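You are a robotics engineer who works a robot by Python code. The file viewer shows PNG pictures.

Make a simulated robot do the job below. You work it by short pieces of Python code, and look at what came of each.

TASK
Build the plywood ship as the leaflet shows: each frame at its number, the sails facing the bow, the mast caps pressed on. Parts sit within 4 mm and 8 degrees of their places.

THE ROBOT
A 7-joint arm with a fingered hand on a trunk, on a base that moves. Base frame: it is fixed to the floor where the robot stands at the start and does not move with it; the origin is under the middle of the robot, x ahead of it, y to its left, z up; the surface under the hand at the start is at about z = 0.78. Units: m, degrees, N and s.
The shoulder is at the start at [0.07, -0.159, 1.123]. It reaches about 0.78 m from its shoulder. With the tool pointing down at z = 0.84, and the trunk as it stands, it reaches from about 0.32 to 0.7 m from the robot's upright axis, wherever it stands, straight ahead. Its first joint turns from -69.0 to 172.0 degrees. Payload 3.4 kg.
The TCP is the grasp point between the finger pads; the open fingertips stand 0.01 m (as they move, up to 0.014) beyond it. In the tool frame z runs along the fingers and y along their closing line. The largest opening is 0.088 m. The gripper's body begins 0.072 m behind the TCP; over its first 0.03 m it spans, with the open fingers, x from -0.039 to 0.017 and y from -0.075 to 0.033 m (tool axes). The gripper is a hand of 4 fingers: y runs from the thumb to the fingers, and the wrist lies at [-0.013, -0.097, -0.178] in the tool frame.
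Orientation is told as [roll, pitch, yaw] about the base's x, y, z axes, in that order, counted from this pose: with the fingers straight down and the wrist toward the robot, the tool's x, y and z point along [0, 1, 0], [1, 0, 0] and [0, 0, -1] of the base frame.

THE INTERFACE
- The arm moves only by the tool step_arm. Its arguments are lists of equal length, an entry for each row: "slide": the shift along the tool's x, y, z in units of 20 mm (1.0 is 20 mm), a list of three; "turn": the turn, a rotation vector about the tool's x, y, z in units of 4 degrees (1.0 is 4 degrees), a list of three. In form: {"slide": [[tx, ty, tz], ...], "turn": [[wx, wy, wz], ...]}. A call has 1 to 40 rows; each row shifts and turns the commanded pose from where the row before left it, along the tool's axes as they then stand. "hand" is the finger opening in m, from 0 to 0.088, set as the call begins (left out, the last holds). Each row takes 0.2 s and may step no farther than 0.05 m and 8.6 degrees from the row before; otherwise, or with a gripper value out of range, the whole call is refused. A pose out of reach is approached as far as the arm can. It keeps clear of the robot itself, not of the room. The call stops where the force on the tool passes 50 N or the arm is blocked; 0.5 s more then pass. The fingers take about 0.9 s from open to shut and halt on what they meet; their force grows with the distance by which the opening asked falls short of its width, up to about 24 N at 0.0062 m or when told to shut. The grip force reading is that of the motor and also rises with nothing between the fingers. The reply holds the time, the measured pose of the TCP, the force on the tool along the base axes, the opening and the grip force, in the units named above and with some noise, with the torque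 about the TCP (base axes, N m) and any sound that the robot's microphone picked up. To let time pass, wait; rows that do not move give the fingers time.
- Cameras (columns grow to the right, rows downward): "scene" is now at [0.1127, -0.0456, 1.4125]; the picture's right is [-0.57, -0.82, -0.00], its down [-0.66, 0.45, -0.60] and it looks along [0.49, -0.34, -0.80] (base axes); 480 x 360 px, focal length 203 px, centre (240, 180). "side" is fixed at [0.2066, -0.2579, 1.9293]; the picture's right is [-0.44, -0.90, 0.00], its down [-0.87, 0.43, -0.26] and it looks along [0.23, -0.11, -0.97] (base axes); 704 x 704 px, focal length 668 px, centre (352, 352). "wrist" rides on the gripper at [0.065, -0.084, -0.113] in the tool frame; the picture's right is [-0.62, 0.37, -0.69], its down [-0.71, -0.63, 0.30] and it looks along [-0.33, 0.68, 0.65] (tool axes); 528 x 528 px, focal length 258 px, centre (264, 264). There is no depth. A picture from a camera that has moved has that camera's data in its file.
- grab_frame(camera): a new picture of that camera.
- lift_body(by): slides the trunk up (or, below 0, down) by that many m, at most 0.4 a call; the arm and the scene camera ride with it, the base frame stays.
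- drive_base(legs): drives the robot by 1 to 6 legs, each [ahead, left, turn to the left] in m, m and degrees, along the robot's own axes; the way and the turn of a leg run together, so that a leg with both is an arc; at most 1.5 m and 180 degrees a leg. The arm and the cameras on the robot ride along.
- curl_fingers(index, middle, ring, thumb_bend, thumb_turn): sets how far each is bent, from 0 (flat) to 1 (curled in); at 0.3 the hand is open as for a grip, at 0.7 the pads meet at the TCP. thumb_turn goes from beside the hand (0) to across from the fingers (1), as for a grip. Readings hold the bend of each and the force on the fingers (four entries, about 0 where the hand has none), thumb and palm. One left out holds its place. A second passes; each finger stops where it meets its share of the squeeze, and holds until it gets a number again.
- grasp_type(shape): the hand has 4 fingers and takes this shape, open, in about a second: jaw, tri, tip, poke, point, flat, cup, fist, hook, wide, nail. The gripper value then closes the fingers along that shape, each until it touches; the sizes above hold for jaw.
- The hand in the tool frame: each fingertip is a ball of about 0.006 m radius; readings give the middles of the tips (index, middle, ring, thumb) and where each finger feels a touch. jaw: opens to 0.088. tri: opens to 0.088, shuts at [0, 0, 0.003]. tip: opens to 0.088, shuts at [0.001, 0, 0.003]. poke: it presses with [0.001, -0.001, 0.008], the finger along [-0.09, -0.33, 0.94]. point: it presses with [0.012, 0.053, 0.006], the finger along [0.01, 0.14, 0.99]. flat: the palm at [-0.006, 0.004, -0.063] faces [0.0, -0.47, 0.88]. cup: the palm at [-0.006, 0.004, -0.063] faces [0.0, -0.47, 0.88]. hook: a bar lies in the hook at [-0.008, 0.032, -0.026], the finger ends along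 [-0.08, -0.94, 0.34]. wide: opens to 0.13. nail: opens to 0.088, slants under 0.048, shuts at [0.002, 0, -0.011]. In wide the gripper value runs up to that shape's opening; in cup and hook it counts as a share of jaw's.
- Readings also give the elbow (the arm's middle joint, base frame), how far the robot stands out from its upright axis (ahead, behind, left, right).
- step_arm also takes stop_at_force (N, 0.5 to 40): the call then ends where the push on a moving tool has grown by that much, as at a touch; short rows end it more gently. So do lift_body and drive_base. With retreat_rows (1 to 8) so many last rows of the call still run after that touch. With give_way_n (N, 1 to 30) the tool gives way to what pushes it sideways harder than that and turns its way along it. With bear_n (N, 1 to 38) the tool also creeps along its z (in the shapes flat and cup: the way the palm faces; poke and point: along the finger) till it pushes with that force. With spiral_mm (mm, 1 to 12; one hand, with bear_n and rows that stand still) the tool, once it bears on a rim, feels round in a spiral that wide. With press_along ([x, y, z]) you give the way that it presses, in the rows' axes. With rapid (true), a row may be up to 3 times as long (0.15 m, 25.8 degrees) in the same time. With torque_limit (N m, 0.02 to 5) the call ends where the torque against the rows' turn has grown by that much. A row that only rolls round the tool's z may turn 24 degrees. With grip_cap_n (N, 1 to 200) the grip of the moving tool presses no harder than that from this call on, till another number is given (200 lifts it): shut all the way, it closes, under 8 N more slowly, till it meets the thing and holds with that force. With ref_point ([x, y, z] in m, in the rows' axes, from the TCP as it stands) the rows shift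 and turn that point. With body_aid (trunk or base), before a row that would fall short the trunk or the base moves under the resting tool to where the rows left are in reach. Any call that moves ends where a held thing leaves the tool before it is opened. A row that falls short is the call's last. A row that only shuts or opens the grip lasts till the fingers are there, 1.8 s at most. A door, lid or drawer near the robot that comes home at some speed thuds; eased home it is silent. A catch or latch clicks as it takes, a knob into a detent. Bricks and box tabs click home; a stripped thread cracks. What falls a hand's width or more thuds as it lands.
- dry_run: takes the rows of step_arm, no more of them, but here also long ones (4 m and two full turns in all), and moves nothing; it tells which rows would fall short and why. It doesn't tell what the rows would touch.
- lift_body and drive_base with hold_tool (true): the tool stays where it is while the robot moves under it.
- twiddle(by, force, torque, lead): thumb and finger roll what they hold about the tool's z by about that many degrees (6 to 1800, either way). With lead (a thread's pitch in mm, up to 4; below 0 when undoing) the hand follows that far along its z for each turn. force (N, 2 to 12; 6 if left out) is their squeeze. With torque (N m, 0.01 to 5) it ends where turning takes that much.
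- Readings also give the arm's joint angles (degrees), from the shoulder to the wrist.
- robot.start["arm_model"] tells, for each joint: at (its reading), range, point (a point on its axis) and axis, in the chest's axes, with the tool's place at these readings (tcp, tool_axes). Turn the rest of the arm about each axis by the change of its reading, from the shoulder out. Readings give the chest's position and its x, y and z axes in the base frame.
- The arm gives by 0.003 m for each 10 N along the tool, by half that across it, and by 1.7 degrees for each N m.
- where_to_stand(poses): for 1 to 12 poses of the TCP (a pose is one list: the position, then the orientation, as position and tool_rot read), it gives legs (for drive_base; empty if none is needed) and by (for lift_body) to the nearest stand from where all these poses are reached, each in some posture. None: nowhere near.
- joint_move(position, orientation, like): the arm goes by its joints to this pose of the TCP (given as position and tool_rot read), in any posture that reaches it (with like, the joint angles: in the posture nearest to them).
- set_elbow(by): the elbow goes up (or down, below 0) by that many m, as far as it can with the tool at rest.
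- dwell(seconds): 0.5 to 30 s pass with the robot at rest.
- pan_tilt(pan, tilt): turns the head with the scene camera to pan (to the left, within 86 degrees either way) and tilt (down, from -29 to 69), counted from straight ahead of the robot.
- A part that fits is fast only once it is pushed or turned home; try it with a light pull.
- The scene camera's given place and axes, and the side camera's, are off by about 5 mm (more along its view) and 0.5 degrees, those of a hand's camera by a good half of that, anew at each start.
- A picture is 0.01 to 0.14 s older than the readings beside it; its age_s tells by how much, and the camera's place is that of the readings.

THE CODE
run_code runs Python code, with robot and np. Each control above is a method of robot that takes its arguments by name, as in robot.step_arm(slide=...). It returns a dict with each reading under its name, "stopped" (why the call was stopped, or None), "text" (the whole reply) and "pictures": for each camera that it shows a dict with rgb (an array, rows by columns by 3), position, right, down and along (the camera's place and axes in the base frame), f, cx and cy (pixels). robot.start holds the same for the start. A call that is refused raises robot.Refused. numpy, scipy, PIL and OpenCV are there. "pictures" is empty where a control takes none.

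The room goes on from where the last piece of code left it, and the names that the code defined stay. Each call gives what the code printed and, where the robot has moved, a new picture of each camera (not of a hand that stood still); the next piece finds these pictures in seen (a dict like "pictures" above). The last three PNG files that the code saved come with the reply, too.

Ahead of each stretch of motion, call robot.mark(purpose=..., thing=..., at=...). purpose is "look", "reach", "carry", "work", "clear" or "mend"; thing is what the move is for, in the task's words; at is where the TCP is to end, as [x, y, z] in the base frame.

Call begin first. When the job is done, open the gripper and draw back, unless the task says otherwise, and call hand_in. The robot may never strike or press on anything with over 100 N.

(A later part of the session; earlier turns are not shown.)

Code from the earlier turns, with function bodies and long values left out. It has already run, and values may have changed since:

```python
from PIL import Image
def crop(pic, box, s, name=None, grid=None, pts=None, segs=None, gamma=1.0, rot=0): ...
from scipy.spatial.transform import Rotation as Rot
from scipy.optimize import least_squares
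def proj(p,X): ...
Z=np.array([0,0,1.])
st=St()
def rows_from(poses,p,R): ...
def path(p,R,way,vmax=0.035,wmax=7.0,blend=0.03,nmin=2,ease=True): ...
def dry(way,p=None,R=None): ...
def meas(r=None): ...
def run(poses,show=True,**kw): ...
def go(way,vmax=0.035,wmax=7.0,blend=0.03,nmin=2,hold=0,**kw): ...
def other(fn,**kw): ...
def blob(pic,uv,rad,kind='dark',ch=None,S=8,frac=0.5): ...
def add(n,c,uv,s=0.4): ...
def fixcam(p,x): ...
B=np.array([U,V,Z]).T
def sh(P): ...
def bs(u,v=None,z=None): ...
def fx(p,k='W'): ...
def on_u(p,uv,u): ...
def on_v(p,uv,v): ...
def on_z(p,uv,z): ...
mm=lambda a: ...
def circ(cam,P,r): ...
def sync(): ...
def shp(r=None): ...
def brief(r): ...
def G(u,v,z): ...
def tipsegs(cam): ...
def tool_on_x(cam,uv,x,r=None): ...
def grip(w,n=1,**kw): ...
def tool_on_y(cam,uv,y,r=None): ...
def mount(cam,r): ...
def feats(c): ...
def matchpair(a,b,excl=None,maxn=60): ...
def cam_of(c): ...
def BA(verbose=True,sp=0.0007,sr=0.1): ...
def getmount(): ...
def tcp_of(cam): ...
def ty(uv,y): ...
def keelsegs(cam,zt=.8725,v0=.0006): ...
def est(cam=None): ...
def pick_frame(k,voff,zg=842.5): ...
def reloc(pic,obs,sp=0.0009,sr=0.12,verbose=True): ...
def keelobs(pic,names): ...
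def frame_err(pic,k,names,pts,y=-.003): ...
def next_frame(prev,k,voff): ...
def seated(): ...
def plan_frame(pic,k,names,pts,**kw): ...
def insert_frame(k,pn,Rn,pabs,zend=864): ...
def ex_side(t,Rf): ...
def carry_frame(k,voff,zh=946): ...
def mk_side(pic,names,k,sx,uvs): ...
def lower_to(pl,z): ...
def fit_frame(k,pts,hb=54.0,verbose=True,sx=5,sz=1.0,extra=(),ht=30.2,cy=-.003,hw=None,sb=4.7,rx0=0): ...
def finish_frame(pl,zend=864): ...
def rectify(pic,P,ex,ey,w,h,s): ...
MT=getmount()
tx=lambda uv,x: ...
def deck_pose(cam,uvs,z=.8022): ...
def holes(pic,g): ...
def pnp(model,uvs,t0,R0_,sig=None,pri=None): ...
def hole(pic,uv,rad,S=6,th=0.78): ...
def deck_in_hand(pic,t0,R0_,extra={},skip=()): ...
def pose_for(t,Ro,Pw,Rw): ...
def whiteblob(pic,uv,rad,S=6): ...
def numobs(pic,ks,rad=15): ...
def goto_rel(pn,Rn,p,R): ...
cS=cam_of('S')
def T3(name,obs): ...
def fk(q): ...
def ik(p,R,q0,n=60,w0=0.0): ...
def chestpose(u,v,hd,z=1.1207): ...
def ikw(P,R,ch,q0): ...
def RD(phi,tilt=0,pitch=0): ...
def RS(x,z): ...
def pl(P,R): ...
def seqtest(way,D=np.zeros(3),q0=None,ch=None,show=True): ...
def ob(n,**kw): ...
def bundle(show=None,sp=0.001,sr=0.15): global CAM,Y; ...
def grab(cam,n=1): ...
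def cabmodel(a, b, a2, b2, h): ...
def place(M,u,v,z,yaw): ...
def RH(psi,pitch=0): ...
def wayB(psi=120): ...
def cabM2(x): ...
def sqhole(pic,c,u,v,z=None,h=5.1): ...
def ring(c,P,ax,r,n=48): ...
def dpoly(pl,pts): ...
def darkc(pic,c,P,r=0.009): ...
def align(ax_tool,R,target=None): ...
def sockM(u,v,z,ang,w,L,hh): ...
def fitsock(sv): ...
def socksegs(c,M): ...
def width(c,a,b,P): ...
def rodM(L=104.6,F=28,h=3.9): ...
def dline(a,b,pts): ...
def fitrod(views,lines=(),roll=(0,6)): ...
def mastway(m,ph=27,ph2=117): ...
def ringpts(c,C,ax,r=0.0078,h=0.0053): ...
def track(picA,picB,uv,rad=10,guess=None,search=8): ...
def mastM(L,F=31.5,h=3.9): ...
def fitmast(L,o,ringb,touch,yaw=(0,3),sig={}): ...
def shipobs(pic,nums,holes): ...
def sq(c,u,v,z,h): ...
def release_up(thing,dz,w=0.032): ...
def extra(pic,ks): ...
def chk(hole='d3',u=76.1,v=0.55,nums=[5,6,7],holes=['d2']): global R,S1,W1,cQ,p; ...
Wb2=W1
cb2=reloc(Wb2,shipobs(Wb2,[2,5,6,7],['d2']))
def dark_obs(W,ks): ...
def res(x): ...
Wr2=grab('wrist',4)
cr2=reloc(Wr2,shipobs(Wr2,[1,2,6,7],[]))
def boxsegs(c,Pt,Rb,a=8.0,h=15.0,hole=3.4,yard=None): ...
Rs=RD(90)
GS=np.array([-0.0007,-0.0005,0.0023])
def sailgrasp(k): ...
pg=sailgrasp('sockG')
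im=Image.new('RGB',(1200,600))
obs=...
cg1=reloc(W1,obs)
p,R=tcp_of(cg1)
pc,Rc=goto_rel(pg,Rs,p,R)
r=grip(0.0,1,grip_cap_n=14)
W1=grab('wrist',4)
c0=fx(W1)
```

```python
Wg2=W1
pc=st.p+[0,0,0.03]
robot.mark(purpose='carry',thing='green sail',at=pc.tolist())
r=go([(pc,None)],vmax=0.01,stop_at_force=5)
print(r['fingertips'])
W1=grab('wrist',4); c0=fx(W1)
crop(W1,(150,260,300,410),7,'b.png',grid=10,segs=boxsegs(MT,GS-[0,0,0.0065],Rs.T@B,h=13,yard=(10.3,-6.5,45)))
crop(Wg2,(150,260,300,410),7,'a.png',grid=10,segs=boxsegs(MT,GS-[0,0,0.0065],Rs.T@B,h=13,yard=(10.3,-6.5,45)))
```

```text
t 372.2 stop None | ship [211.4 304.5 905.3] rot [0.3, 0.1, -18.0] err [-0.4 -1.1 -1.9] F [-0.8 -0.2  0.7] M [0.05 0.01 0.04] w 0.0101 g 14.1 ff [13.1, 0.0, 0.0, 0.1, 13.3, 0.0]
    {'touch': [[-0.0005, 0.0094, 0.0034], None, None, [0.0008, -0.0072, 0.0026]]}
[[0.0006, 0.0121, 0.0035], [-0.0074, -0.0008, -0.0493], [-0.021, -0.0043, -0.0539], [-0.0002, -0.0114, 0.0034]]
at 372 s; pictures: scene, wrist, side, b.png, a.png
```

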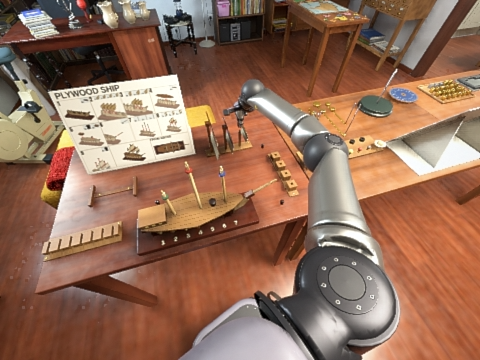

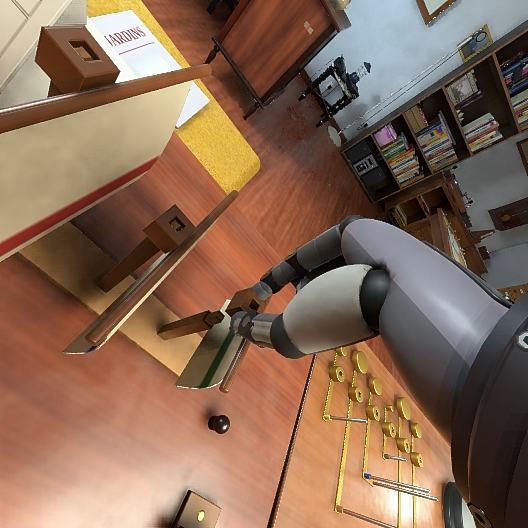

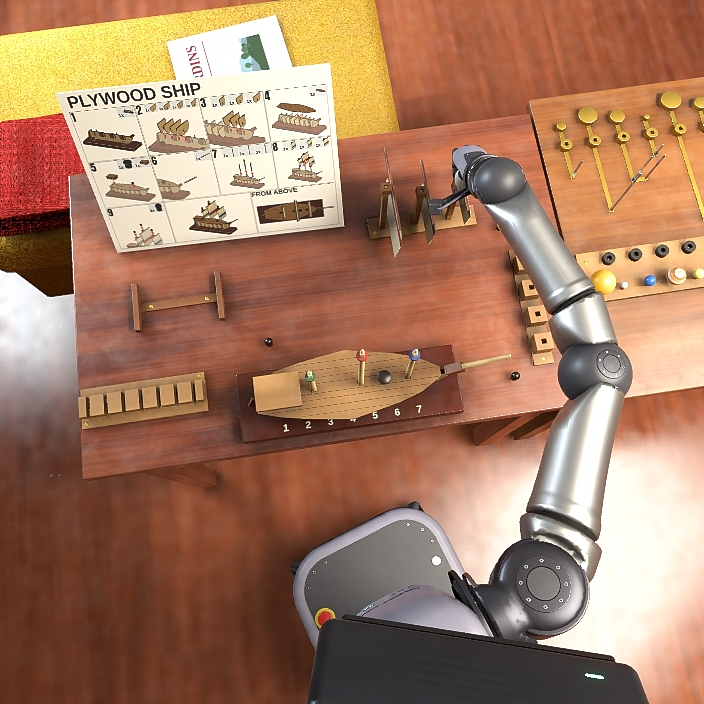

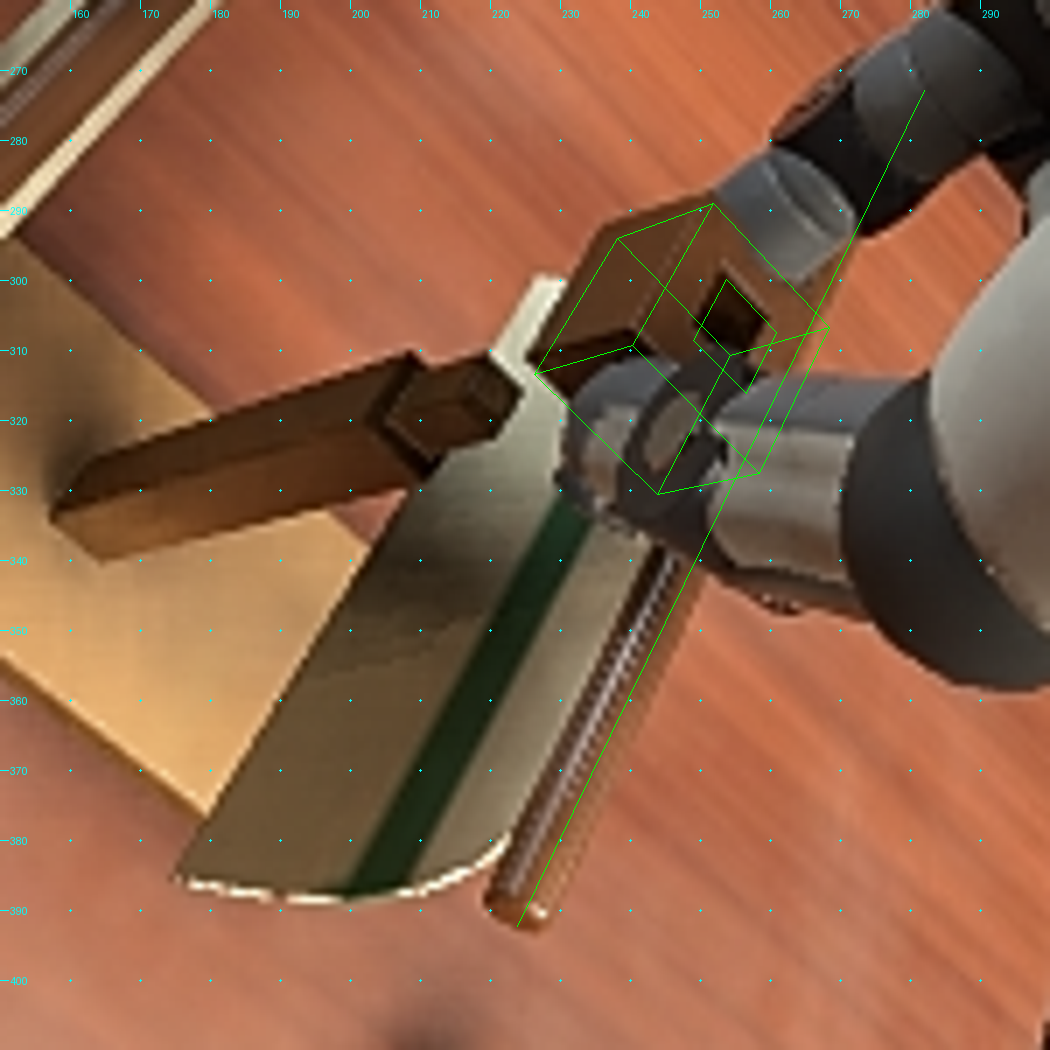

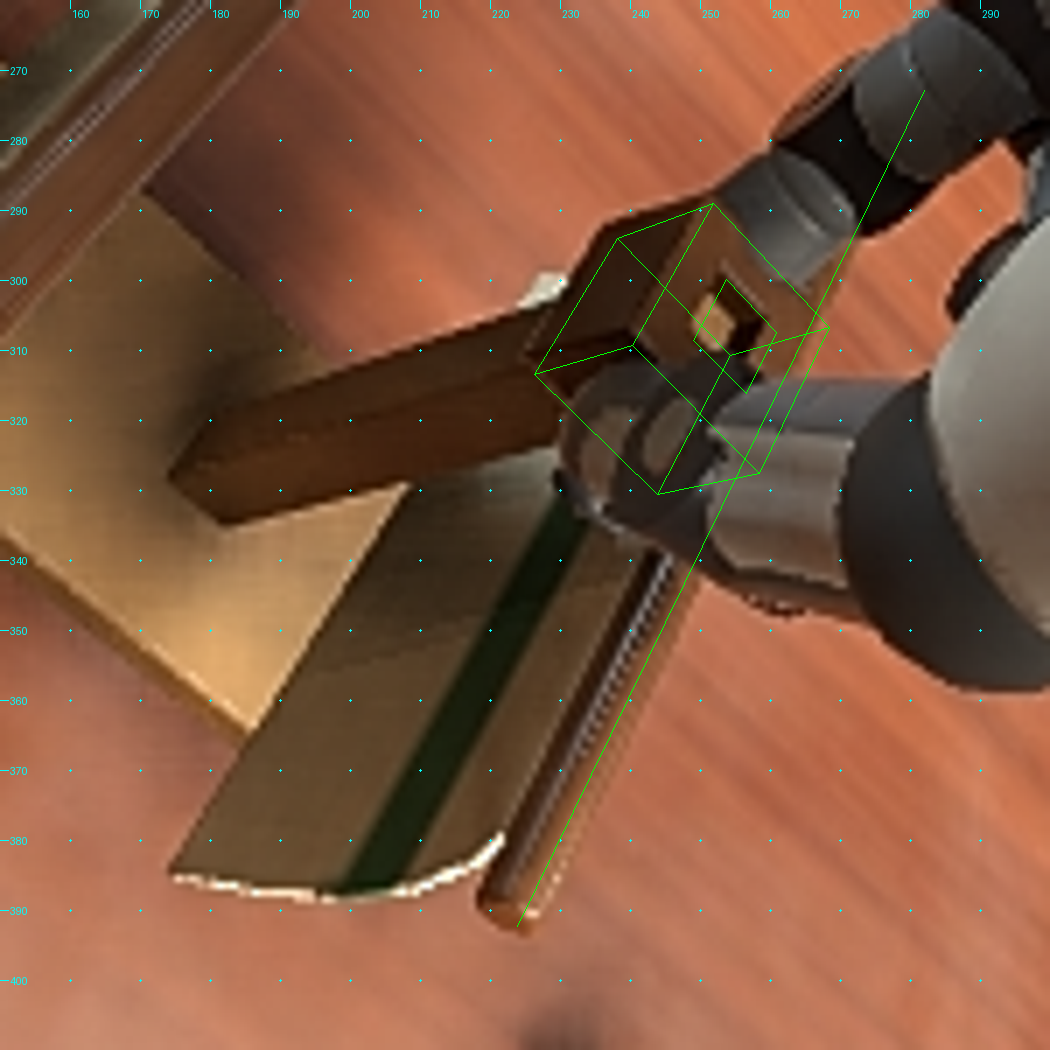

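```python
im=Image.new('RGB',(1200,800))
nom={'g':G(-75.9,0.7,997.9),'r':G(0.1,0.7,1077.5),'b':G(76.1,0.6,1037.6)}
for j,(w,c) in enumerate(((Wr2,cr2),(Wb2,cb2))):
    for i,k in enumerate('grb'):
        if j==1 and k=='r': continue
        q=proj(c,nom[k]-[0,0,0.015]).astype(int)
        im.paste(crop(w,(q[0]-25,q[1]-25,q[0]+25,q[1]+25),8,grid=10,pts=[proj(c,nom[k])],segs=[ring(c,nom[k]-[0,0,dz],Z,0.00773,40) for dz in(.02555,.03085)]),(i*400,j*400))
im.save('a.png')
```

```text
at 372 s; pictures: a.png
```

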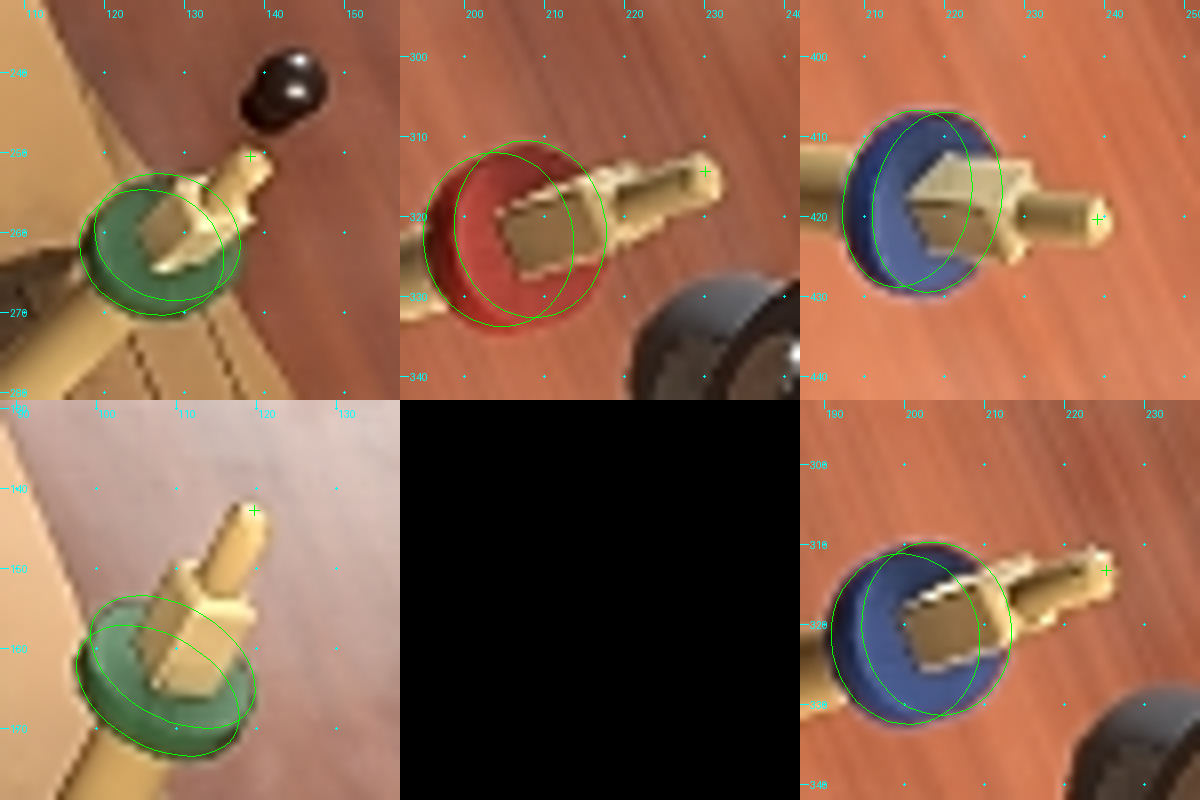

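```python
Y['gpin']=T3('gpin',[(cr2,(138.6,251.2)),(cb2,(119.4,143.0))])
Y['bpin']=T3('bpin',[(cr2,(239.3,420.6)),(cb2,(224.9,313.0))])
Y['rpin']=G(*(on_z(cr2,(230.3,315.0),1.0775)*1000)); print(mm(sh(Y['rpin'])))
Y['cap1']=T3('cap1',[(cr2,(143.3,241.6)),(cb2,(134.0,191.3)),(cS,(268.5,341.6))])
T3('cloth corner',[(CAM['Wh'],(150.5,434.5)),(cg1,(165,386.5))])
ph=G(-75.9+0.5,0.7,1028)
way=[(G(205,235,985),Rs),(G(-50,150,1035),Rs),(G(-68,55,1033),Rs),(ph,Rs)]
d=dry(way)
```

```text
gpin [-75.2   0.1 998.6] [[-0.3, 0.1], [0.3, -0.0]]
bpin [  75.7   -0.1 1038.4] [[-0.2, 0.0], [0.2, -0.0]]
[   0.5    0.5 1077.5]
cap1 [-146.7  114.1  793.4] [[-0.3, 0.3], [0.4, -0.2], [-0.1, 0.0]]
cloth corner [223.8 265.3 808.5] [[0.0, 0.0], [-0.0, -0.0]]
every row is in reach
fingertips at the last pose, as now bent (base frame): [[0.438, -0.303, 1.023], [0.423, -0.305, 1.075], [0.416, -0.318, 1.081], [0.416, -0.296, 1.023]]
at 372 s; pictures: scene, wrist, side
```

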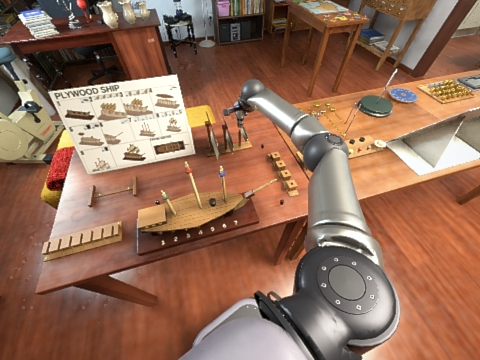

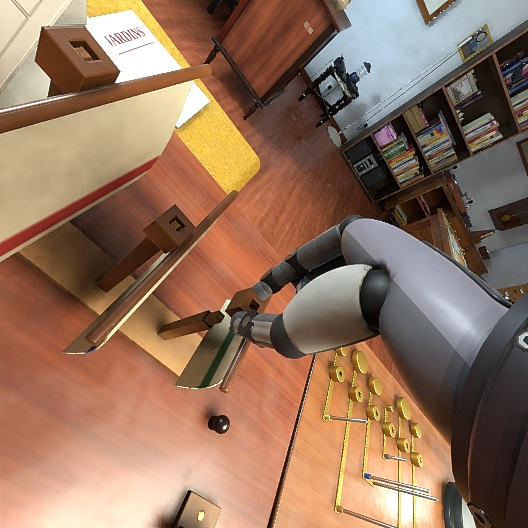

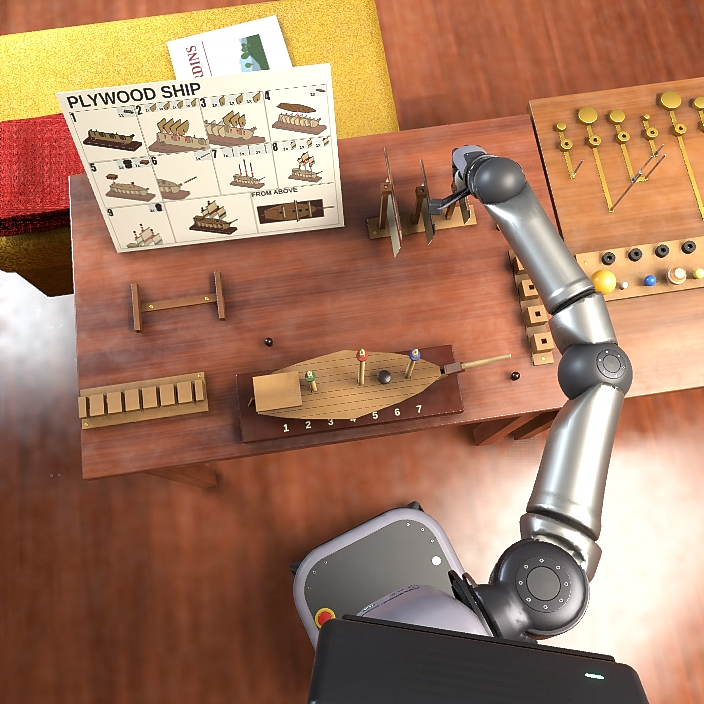

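```python
way=[(G(211,185,1005),Rs),(G(-55,140,1036),Rs),(G(-68,50,1034),Rs),(ph,Rs)]
robot.mark(purpose='carry',thing='green sail',at=ph.tolist())
r=go(way,vmax=0.035,blend=[0.05,0.045,0.02],hold=2)
print(r['fingertips'])
W1=grab('wrist',4); c0=fx(W1)
crop(W1,(0,0,528,528),2,'a.png',grid=50,pts=[proj(c0,Y[k]) for k in('gpin','rpin','bpin','cap1')])
crop(W1,(190,270,280,350),12,'b.png',grid=10,pts=[proj(c0,Y['gpin'])],segs=[ring(c0,Y['gpin']-[0,0,dz],Z,0.00773,40) for dz in(.0262,.0315)])
```

```text
t 377.0 stop None | ship [ -74.5   -1.  1026.6] rot [0.0, 0.0, -17.7] err [ 0.9 -1.7 -1.4] F [-1.2  0.1  0.4] M [-0.01 -0.   -0.02] w 0.0101 g 13.8 ff [13.1, 0.1, 0.1, 0.0, 13.3, 0.0]
    {'mean force': [0.03, -0.04, 0.04], 'touch': [[-0.0002, 0.009, 0.0026], None, None, [0.0008, -0.007, 0.0027]]}
[[0.0016, 0.0113, 0.0027], [-0.0074, -0.0008, -0.0493], [-0.0221, -0.0037, -0.0558], [-0.0002, -0.0114, 0.0034]]
at 377 s; pictures: scene, wrist, side, a.png, b.png
```

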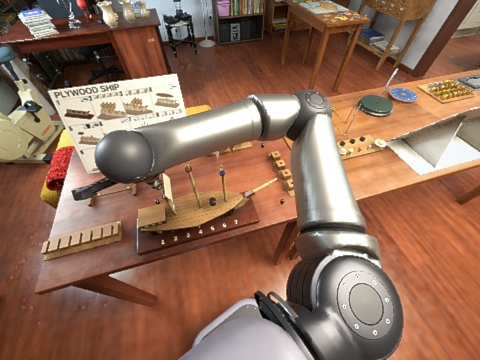

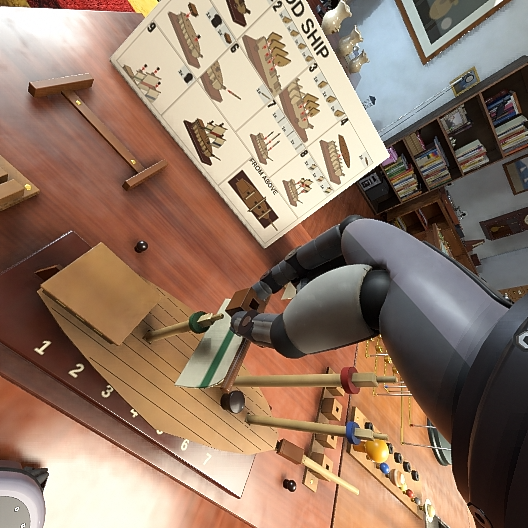

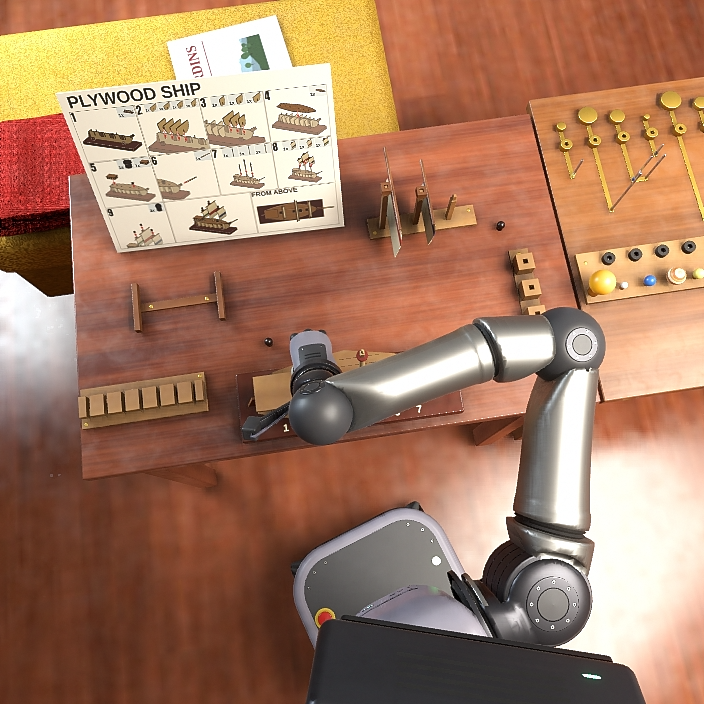

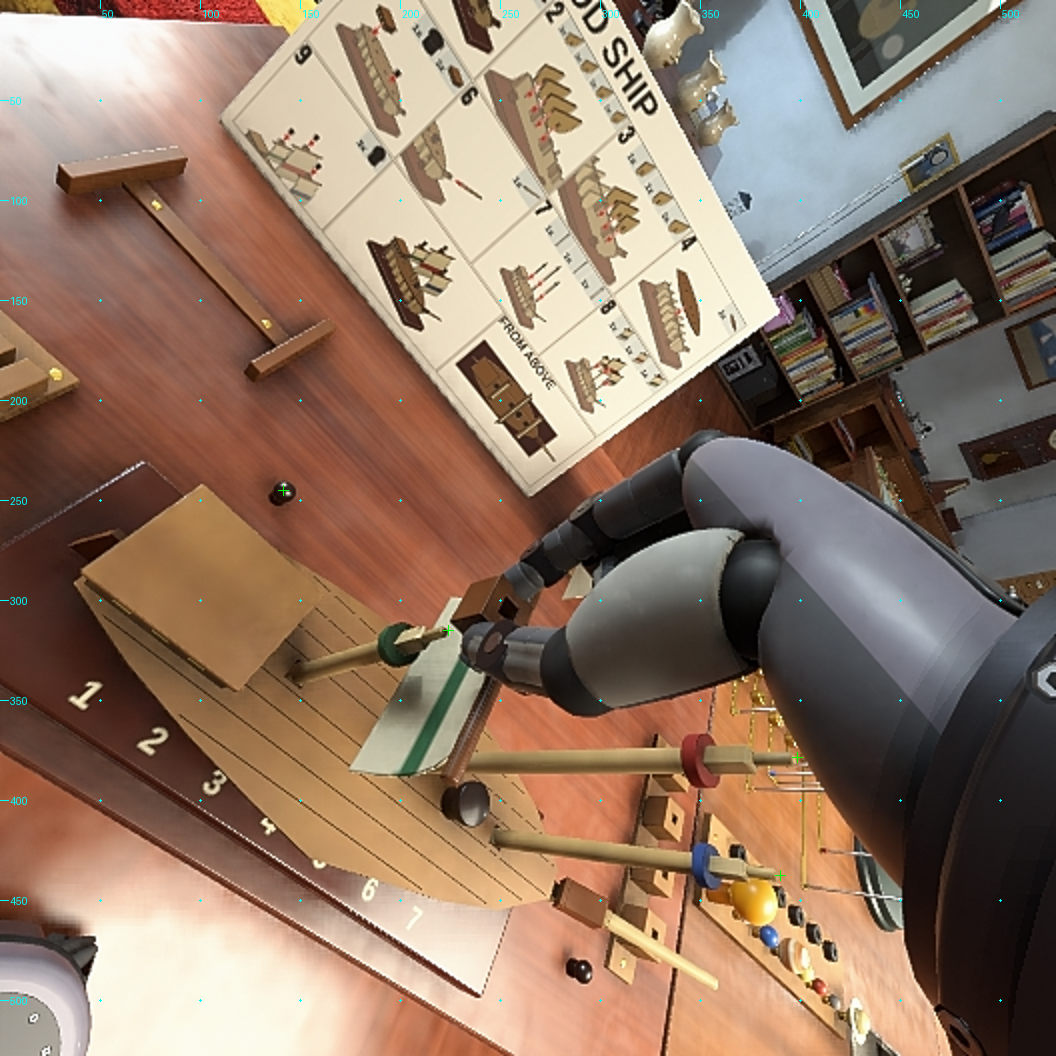

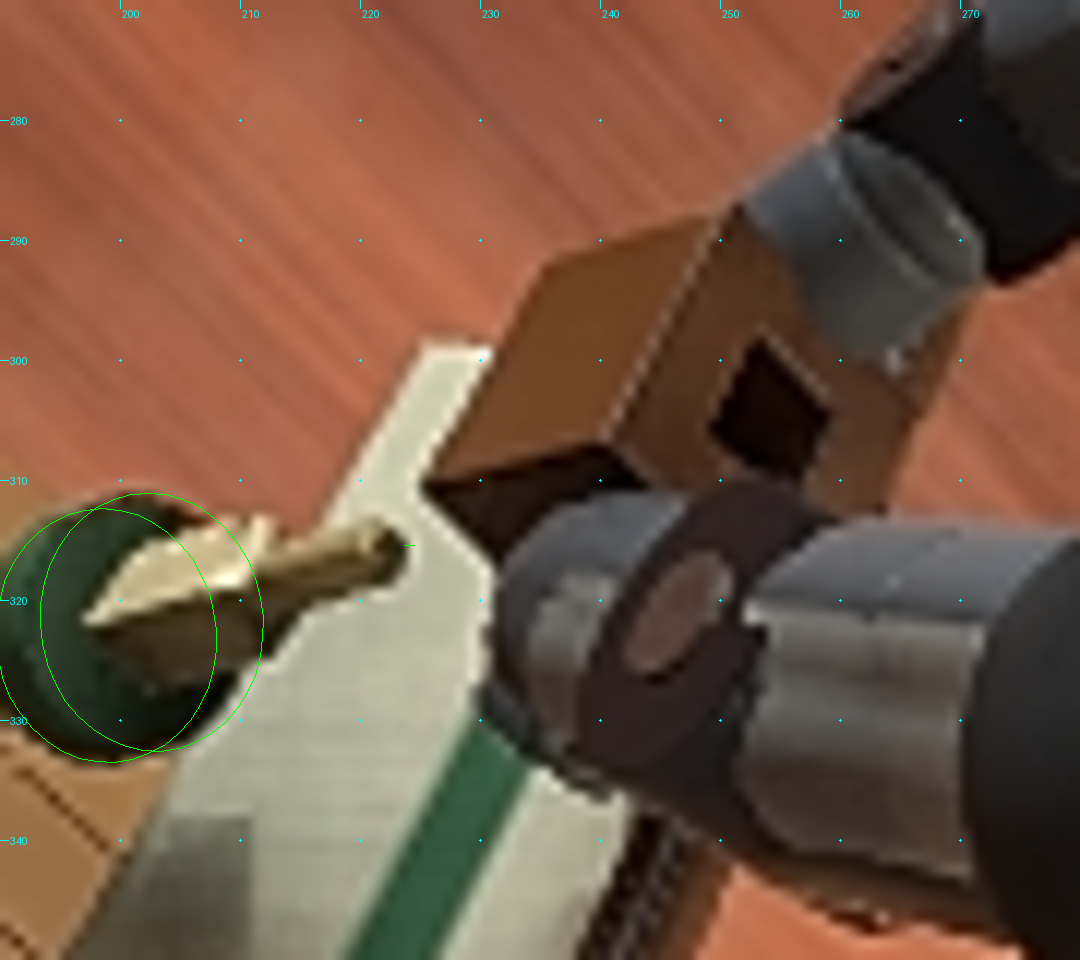

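```python
RB0=Rs.T@B
def blockM(a,h,hh):
    return {k:np.array(v)/1000 for k,v in {'tbf':(-a,a,0),'tbn':(-a,-a,0),'bbn':(-a,-a,-h),'bbf':(-a,a,-h),'tff':(a,a,0),'hbf':(-hh,hh,0),'hff':(hh,hh,0),'hbn':(-hh,-hh,0)}.items()}
def fitblock(o,ymid,far={},dims=(8,13.3,3.3),sd=(.15,.4,.2)):
    def res(x):
        M=blockM(*x[6:]); M.update({k:np.array(v[0])/1000 for k,v in far.items()}); t=x[:3]/1000; R=RB0@Rot.from_rotvec(x[3:6],degrees=True).as_matrix()
        e=[(proj(MT,t+R@M[k])-uv)/.4 for k,uv in o.items()]+[(proj(MT,t+R@M[k])-v[1])/v[2] for k,v in far.items()]
        return np.concatenate(e+[[(x[1]-ymid)/.35],(x[6:]-dims)/np.array(sd),x[3:6]/3])
    s=least_squares(res,[0,0,-3,0,0,0,*dims]); x=s.x
    print('top',x[:3].round(2),'rot',x[3:6].round(2),x[6:].round(2),'sd',np.sqrt(np.diag(np.linalg.inv(s.jac.T@s.jac)))[:6].round(2),'max',np.abs(s.fun).max().round(1))
    R=RB0@Rot.from_rotvec(x[3:6],degrees=True).as_matrix()
    return x[:3]/1000-R[:,2]*x[7]/1000,R
o={'tbf':(251.0,287.0),'tbn':(240.3,306.8),'bbn':(224.8,310.5),'bbf':(235.7,292.2),'hbf':(253.3,298.0),'hff':(259.3,304.7),'hbn':(249.1,305.6)}
tb,Rb=fitblock(o,0.0,{'c':((13.1,-39.8,-69.1),(175.3,385.7),1.0),'y':((10.3,-45.5,-6.5),(224.3,389),1.5)})
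Wg3=W1
obs=shipobs(W1,[1,2,3,6,7],[])+[(Y['gpin'],np.array([222.6,315.6]),.7),(Y['bpin'],np.array([389.5,437.5]),2)]
cg3=reloc(W1,obs); p,R=tcp_of(cg3); print(mm(sh(p)),'hole bottom',mm(sh(p+R@tb)),'axes',(B.T@R@Rb).round(3))
print('pin',mm(on_z(cg3,(222.6,315.6),0.9982)))
crop(W1,(330,360,410,460),10,'a.png',grid=10,pts=[proj(cg3,Y[k]) for k in('rpin','bpin')])
crop(W1,(170,100,350,230),6,'c.png',rot=52)
```

```text
top [ 0.93  0.21 -4.65] rot [-1.26  0.24  0.83] [ 7.86 13.68  3.05] sd [0.27 0.32 0.46 0.51 0.59 0.63] max 2.2
reloc shift [0.2 0.2 0.7] [0.1  0.01 0.08] res [[-0.4, -0.1], [-0.2, -0.1], [0.2, -0.4], [0.1, -0.0], [0.0, -0.1], [0.6, 0.7], [-0.0, 0.9]]
[ -75.3    0.3 1025.7] hole bottom [ -76.3    0.2 1016.6] axes [[ 1.    -0.021  0.007]
 [ 0.021  1.     0.021]
 [-0.007 -0.021  1.   ]]
pin [-75.6   0.4 998.2]
at 377 s; pictures: a.png, c.png
```

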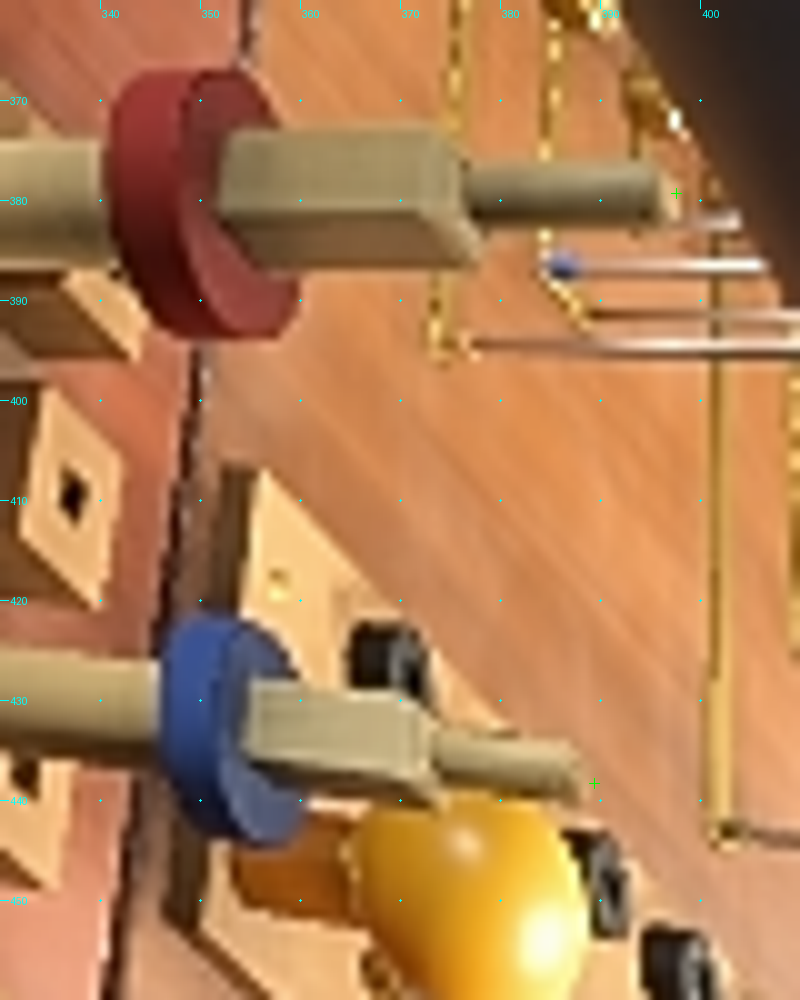

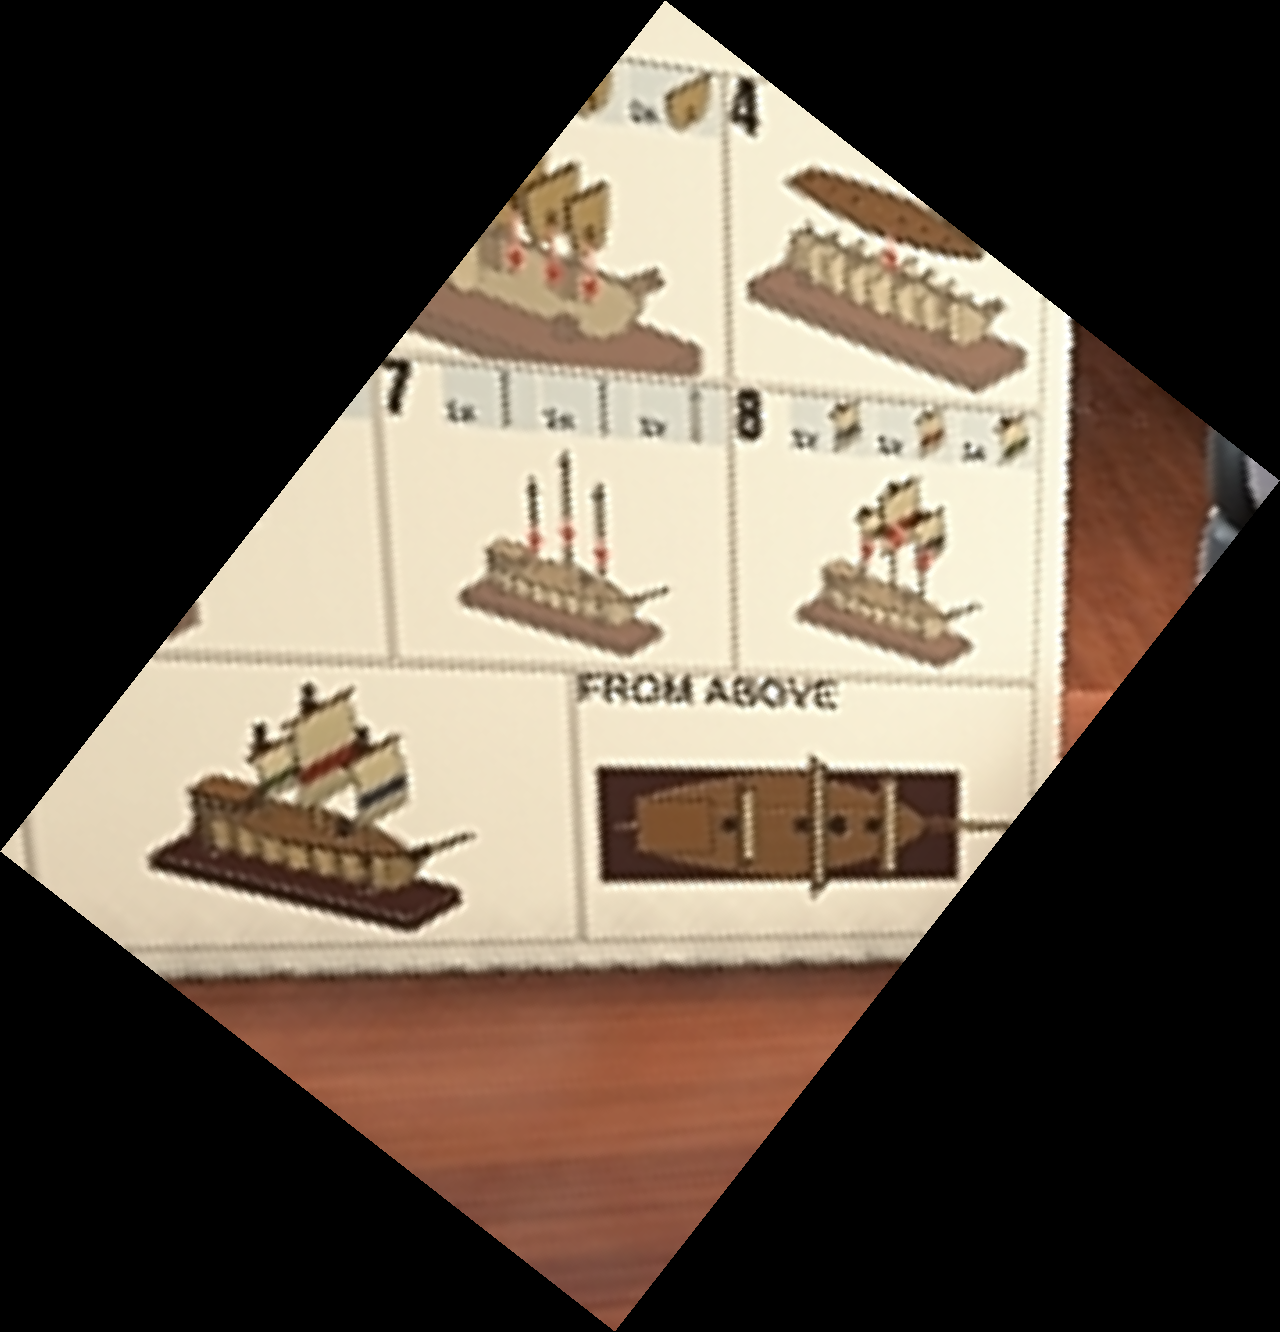

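```python
def put_sail(name,pin,zseat,extra=3.0,f=3.0):
    global r
    hb=p+R@tb
    pn,Rn=pose_for(tb,Rb,np.r_[pin[:2],hb[2]],B.copy())
    pc,Rc=goto_rel(pn,Rn,p,R)
    D=(hb[2]*1000-zseat); gap=(hb[2]-pin[2])*1000
    print('shift',mm(B.T@(pc-st.p)),'depth',round(D,1),'gap',round(gap,1))
    ds=list(np.linspace(0,gap-2,5)[1:])+list(np.arange(gap+1.5,D-3,4.0))+[D-2,D-0.5,D+1,D+extra]
    p0,R0_=st.p.copy(),st.R.copy(); rv=Rot.from_matrix(R0_.T@Rc).as_rotvec()
    rows=[]
    for i,d in enumerate(ds):
        s_=min(1,(i+1)/3); rows.append((p0+(pc-p0)*s_-[0,0,d/1000],R0_@Rot.from_rotvec(rv*s_).as_matrix()))
    robot.mark(purpose='carry',thing=name,at=(pc-[0,0,D/1000]).tolist())
    r=run(rows,stop_at_force=f)
put_sail('green sail',G(-75.5,0.4,998.2),972.4)
W1=grab('wrist',4)
cQ=reloc(W1,shipobs(W1,[1,2,3,6,7],[])); p,R=tcp_of(cQ); print(mm(sh(p)),'hole bottom',mm(sh(p+R@tb)))
crop(W1,(190,270,280,350),12,'b.png',grid=10,pts=[proj(cQ,Y['gpin'])],segs=[ring(cQ,Y['gpin']-[0,0,dz],Z,0.00773,40) for dz in(.0262,.0315)])
```

```text
shift [ 0.7 -0.1  0. ] depth 44.2 gap 18.4
t 380.6 stop stopped in row 14: the force on the tool changed by as much as was asked; the commanded pose now lies on the row's line, as far along as the tool got | ship [-75.3   0.1 981.2] rot [-0.1, -1.0, -18.9] err [0. 0. 0.] F [-0.4 -0.5  0.2] M [ 0.01 -0.01 -0.01] w 0.0102 g 14.4 ff [14.2, 0.0, 0.1, 0.0, 14.2, 0.1]
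    {'touch': [[0.0016, 0.0093, 0.0025], None, None, [0.0007, -0.0074, 0.0025]], 'stopped in row 14': "the force on the tool changed by as much as was asked; the commanded pose now lies on the row's line, as far along as the tool got"}
reloc shift [-0.6 -0.7  0.3] [-0.02 -0.06 -0.01] res [[-0.2, -0.1], [-0.0, -0.1], [-0.1, 0.1], [0.1, 0.1], [0.1, -0.1]]
[-74.6   0.4 981.4] hole bottom [-75.5   0.5 972.3]
at 381 s; pictures: scene, wrist, side, b.png
```

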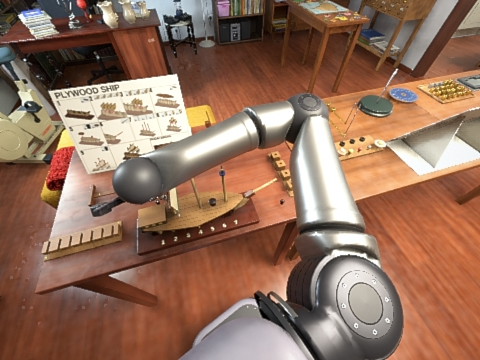

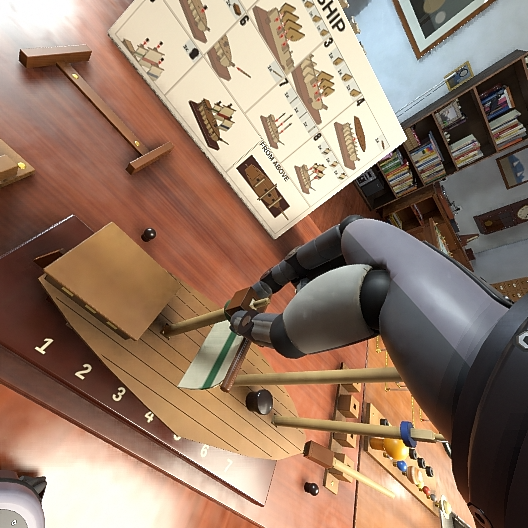

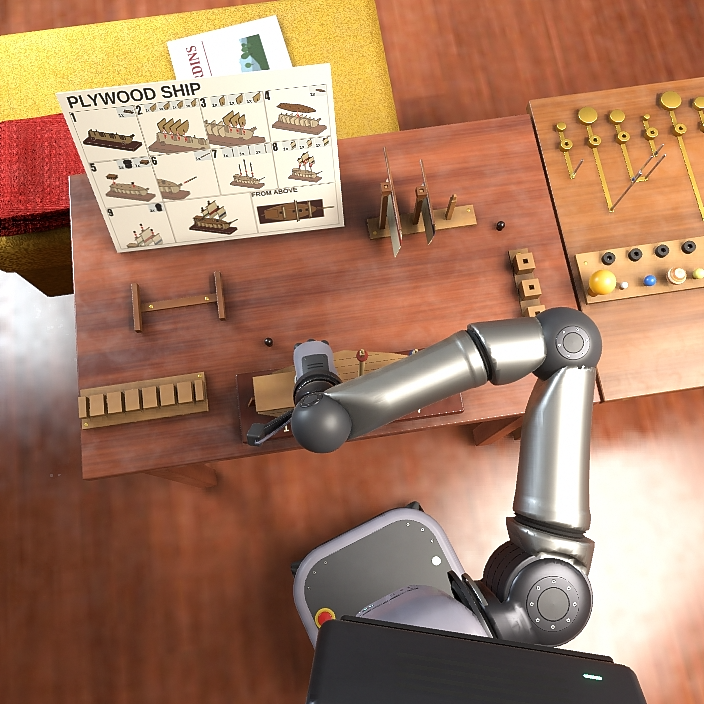

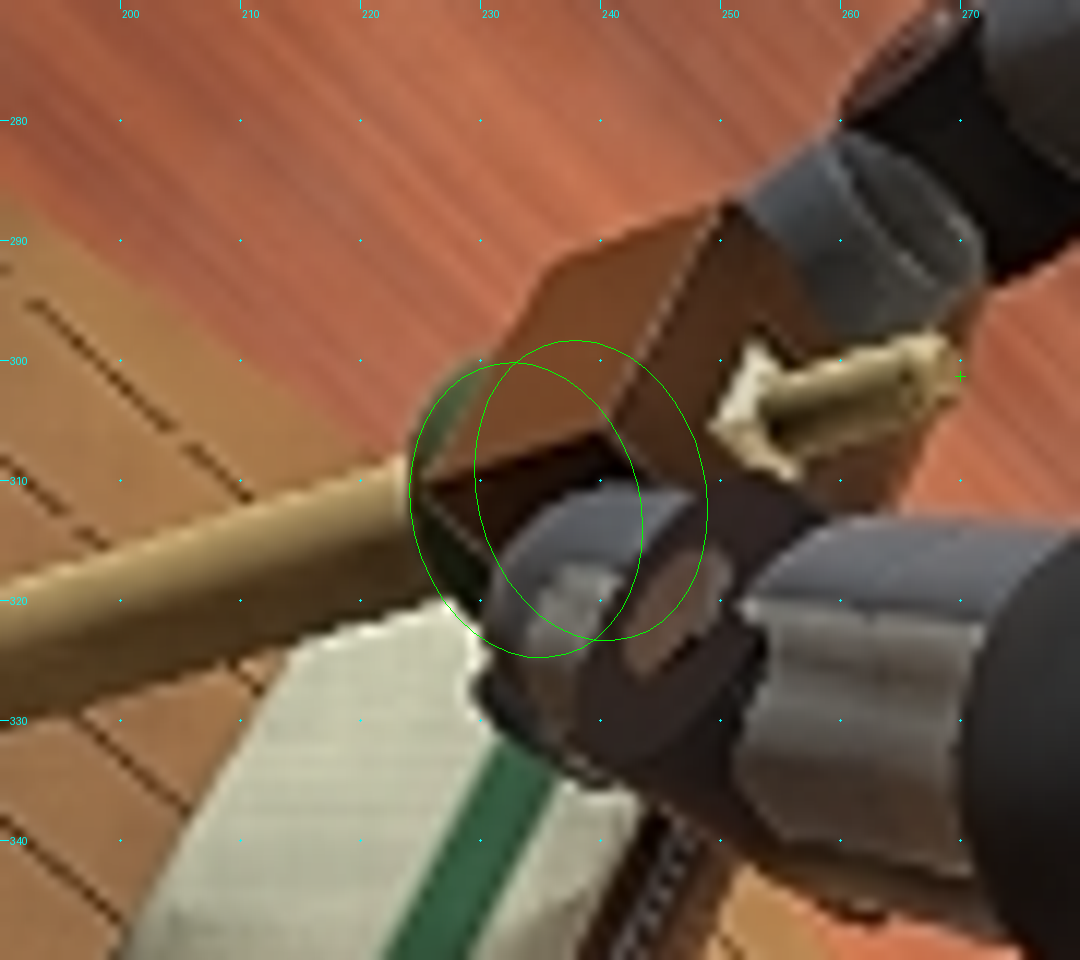

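```python
r=release_up('green sail',0.042)
Wg4=grab('wrist',4); cg4=reloc(Wg4,shipobs(Wg4,[1,2,3,6,7],[]))
crop(Wg4,(120,250,300,420),6,'c.png',grid=10)
pg=sailgrasp('sockB')
way=[(G(-70,120,1040),Rs),(pg+[0,0,0.085],Rs),(pg+[0,0,0.022],Rs)]
robot.mark(purpose='reach',thing='blue sail',at=pg.tolist())
r=go(way,blend=[0.05,0.035],hold=1)
W1=grab('wrist',4); c0=fx(W1)
q=proj(c0,Y['sockB']).astype(int)
crop(W1,(q[0]-40,q[1]-35,q[0]+40,q[1]+45),12,'b.png',grid=10,segs=boxsegs(c0,Y['sockB'],B,a=7.9,h=13.6,hole=3.1,yard=(10.3,-6.5,62)))
q=proj(c0,Y['sockR']).astype(int)
crop(W1,(q[0]-30,q[1]-30,q[0]+30,q[1]+30),12,'a.png',grid=10,segs=boxsegs(c0,Y['sockR'],B,a=7.9,h=13.6,hole=3.1))
print([proj(c0,Y[k]).round(1) for k in('sockR','sockB','screwR','cap2')])
```

```text
t 383.4 stop None | ship [ -73.9    0.1 1023.7] rot [-0.1, -1.0, -18.9] err [1.5 0.  0.5] F [-0.6 -0.2  0. ] M [0.02 0.02 0.01] w 0.0308 g 0.1 ff [0.0, 0.1, 0.1, 0.0, 0.0, 0.1]
reloc shift [-0.6  0.1  0. ] [ 0.04 -0.04  0.03] res [[-0.2, 0.0], [0.0, -0.1], [0.1, -0.2], [-0.1, 0.1], [0.0, -0.0]]
t 387.9 stop None | ship [148.6 305.  931.3] rot [-0.1, -0.1, -17.8] err [ 0.8 -0.3  2.6] F [ 0.3  0.2 -0.1] M [-0.05 -0.01  0.02] w 0.0306 g 0.1 ff [0.0, 0.1, 0.0, 0.0, 0.1, 0.0]
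[array([182.4, 221.8]), array([229.9, 314.9]), array([228.6, 387.6]), array([247. , 452.2])]
at 388 s; pictures: scene, wrist, side, c.png, b.png, a.png
```

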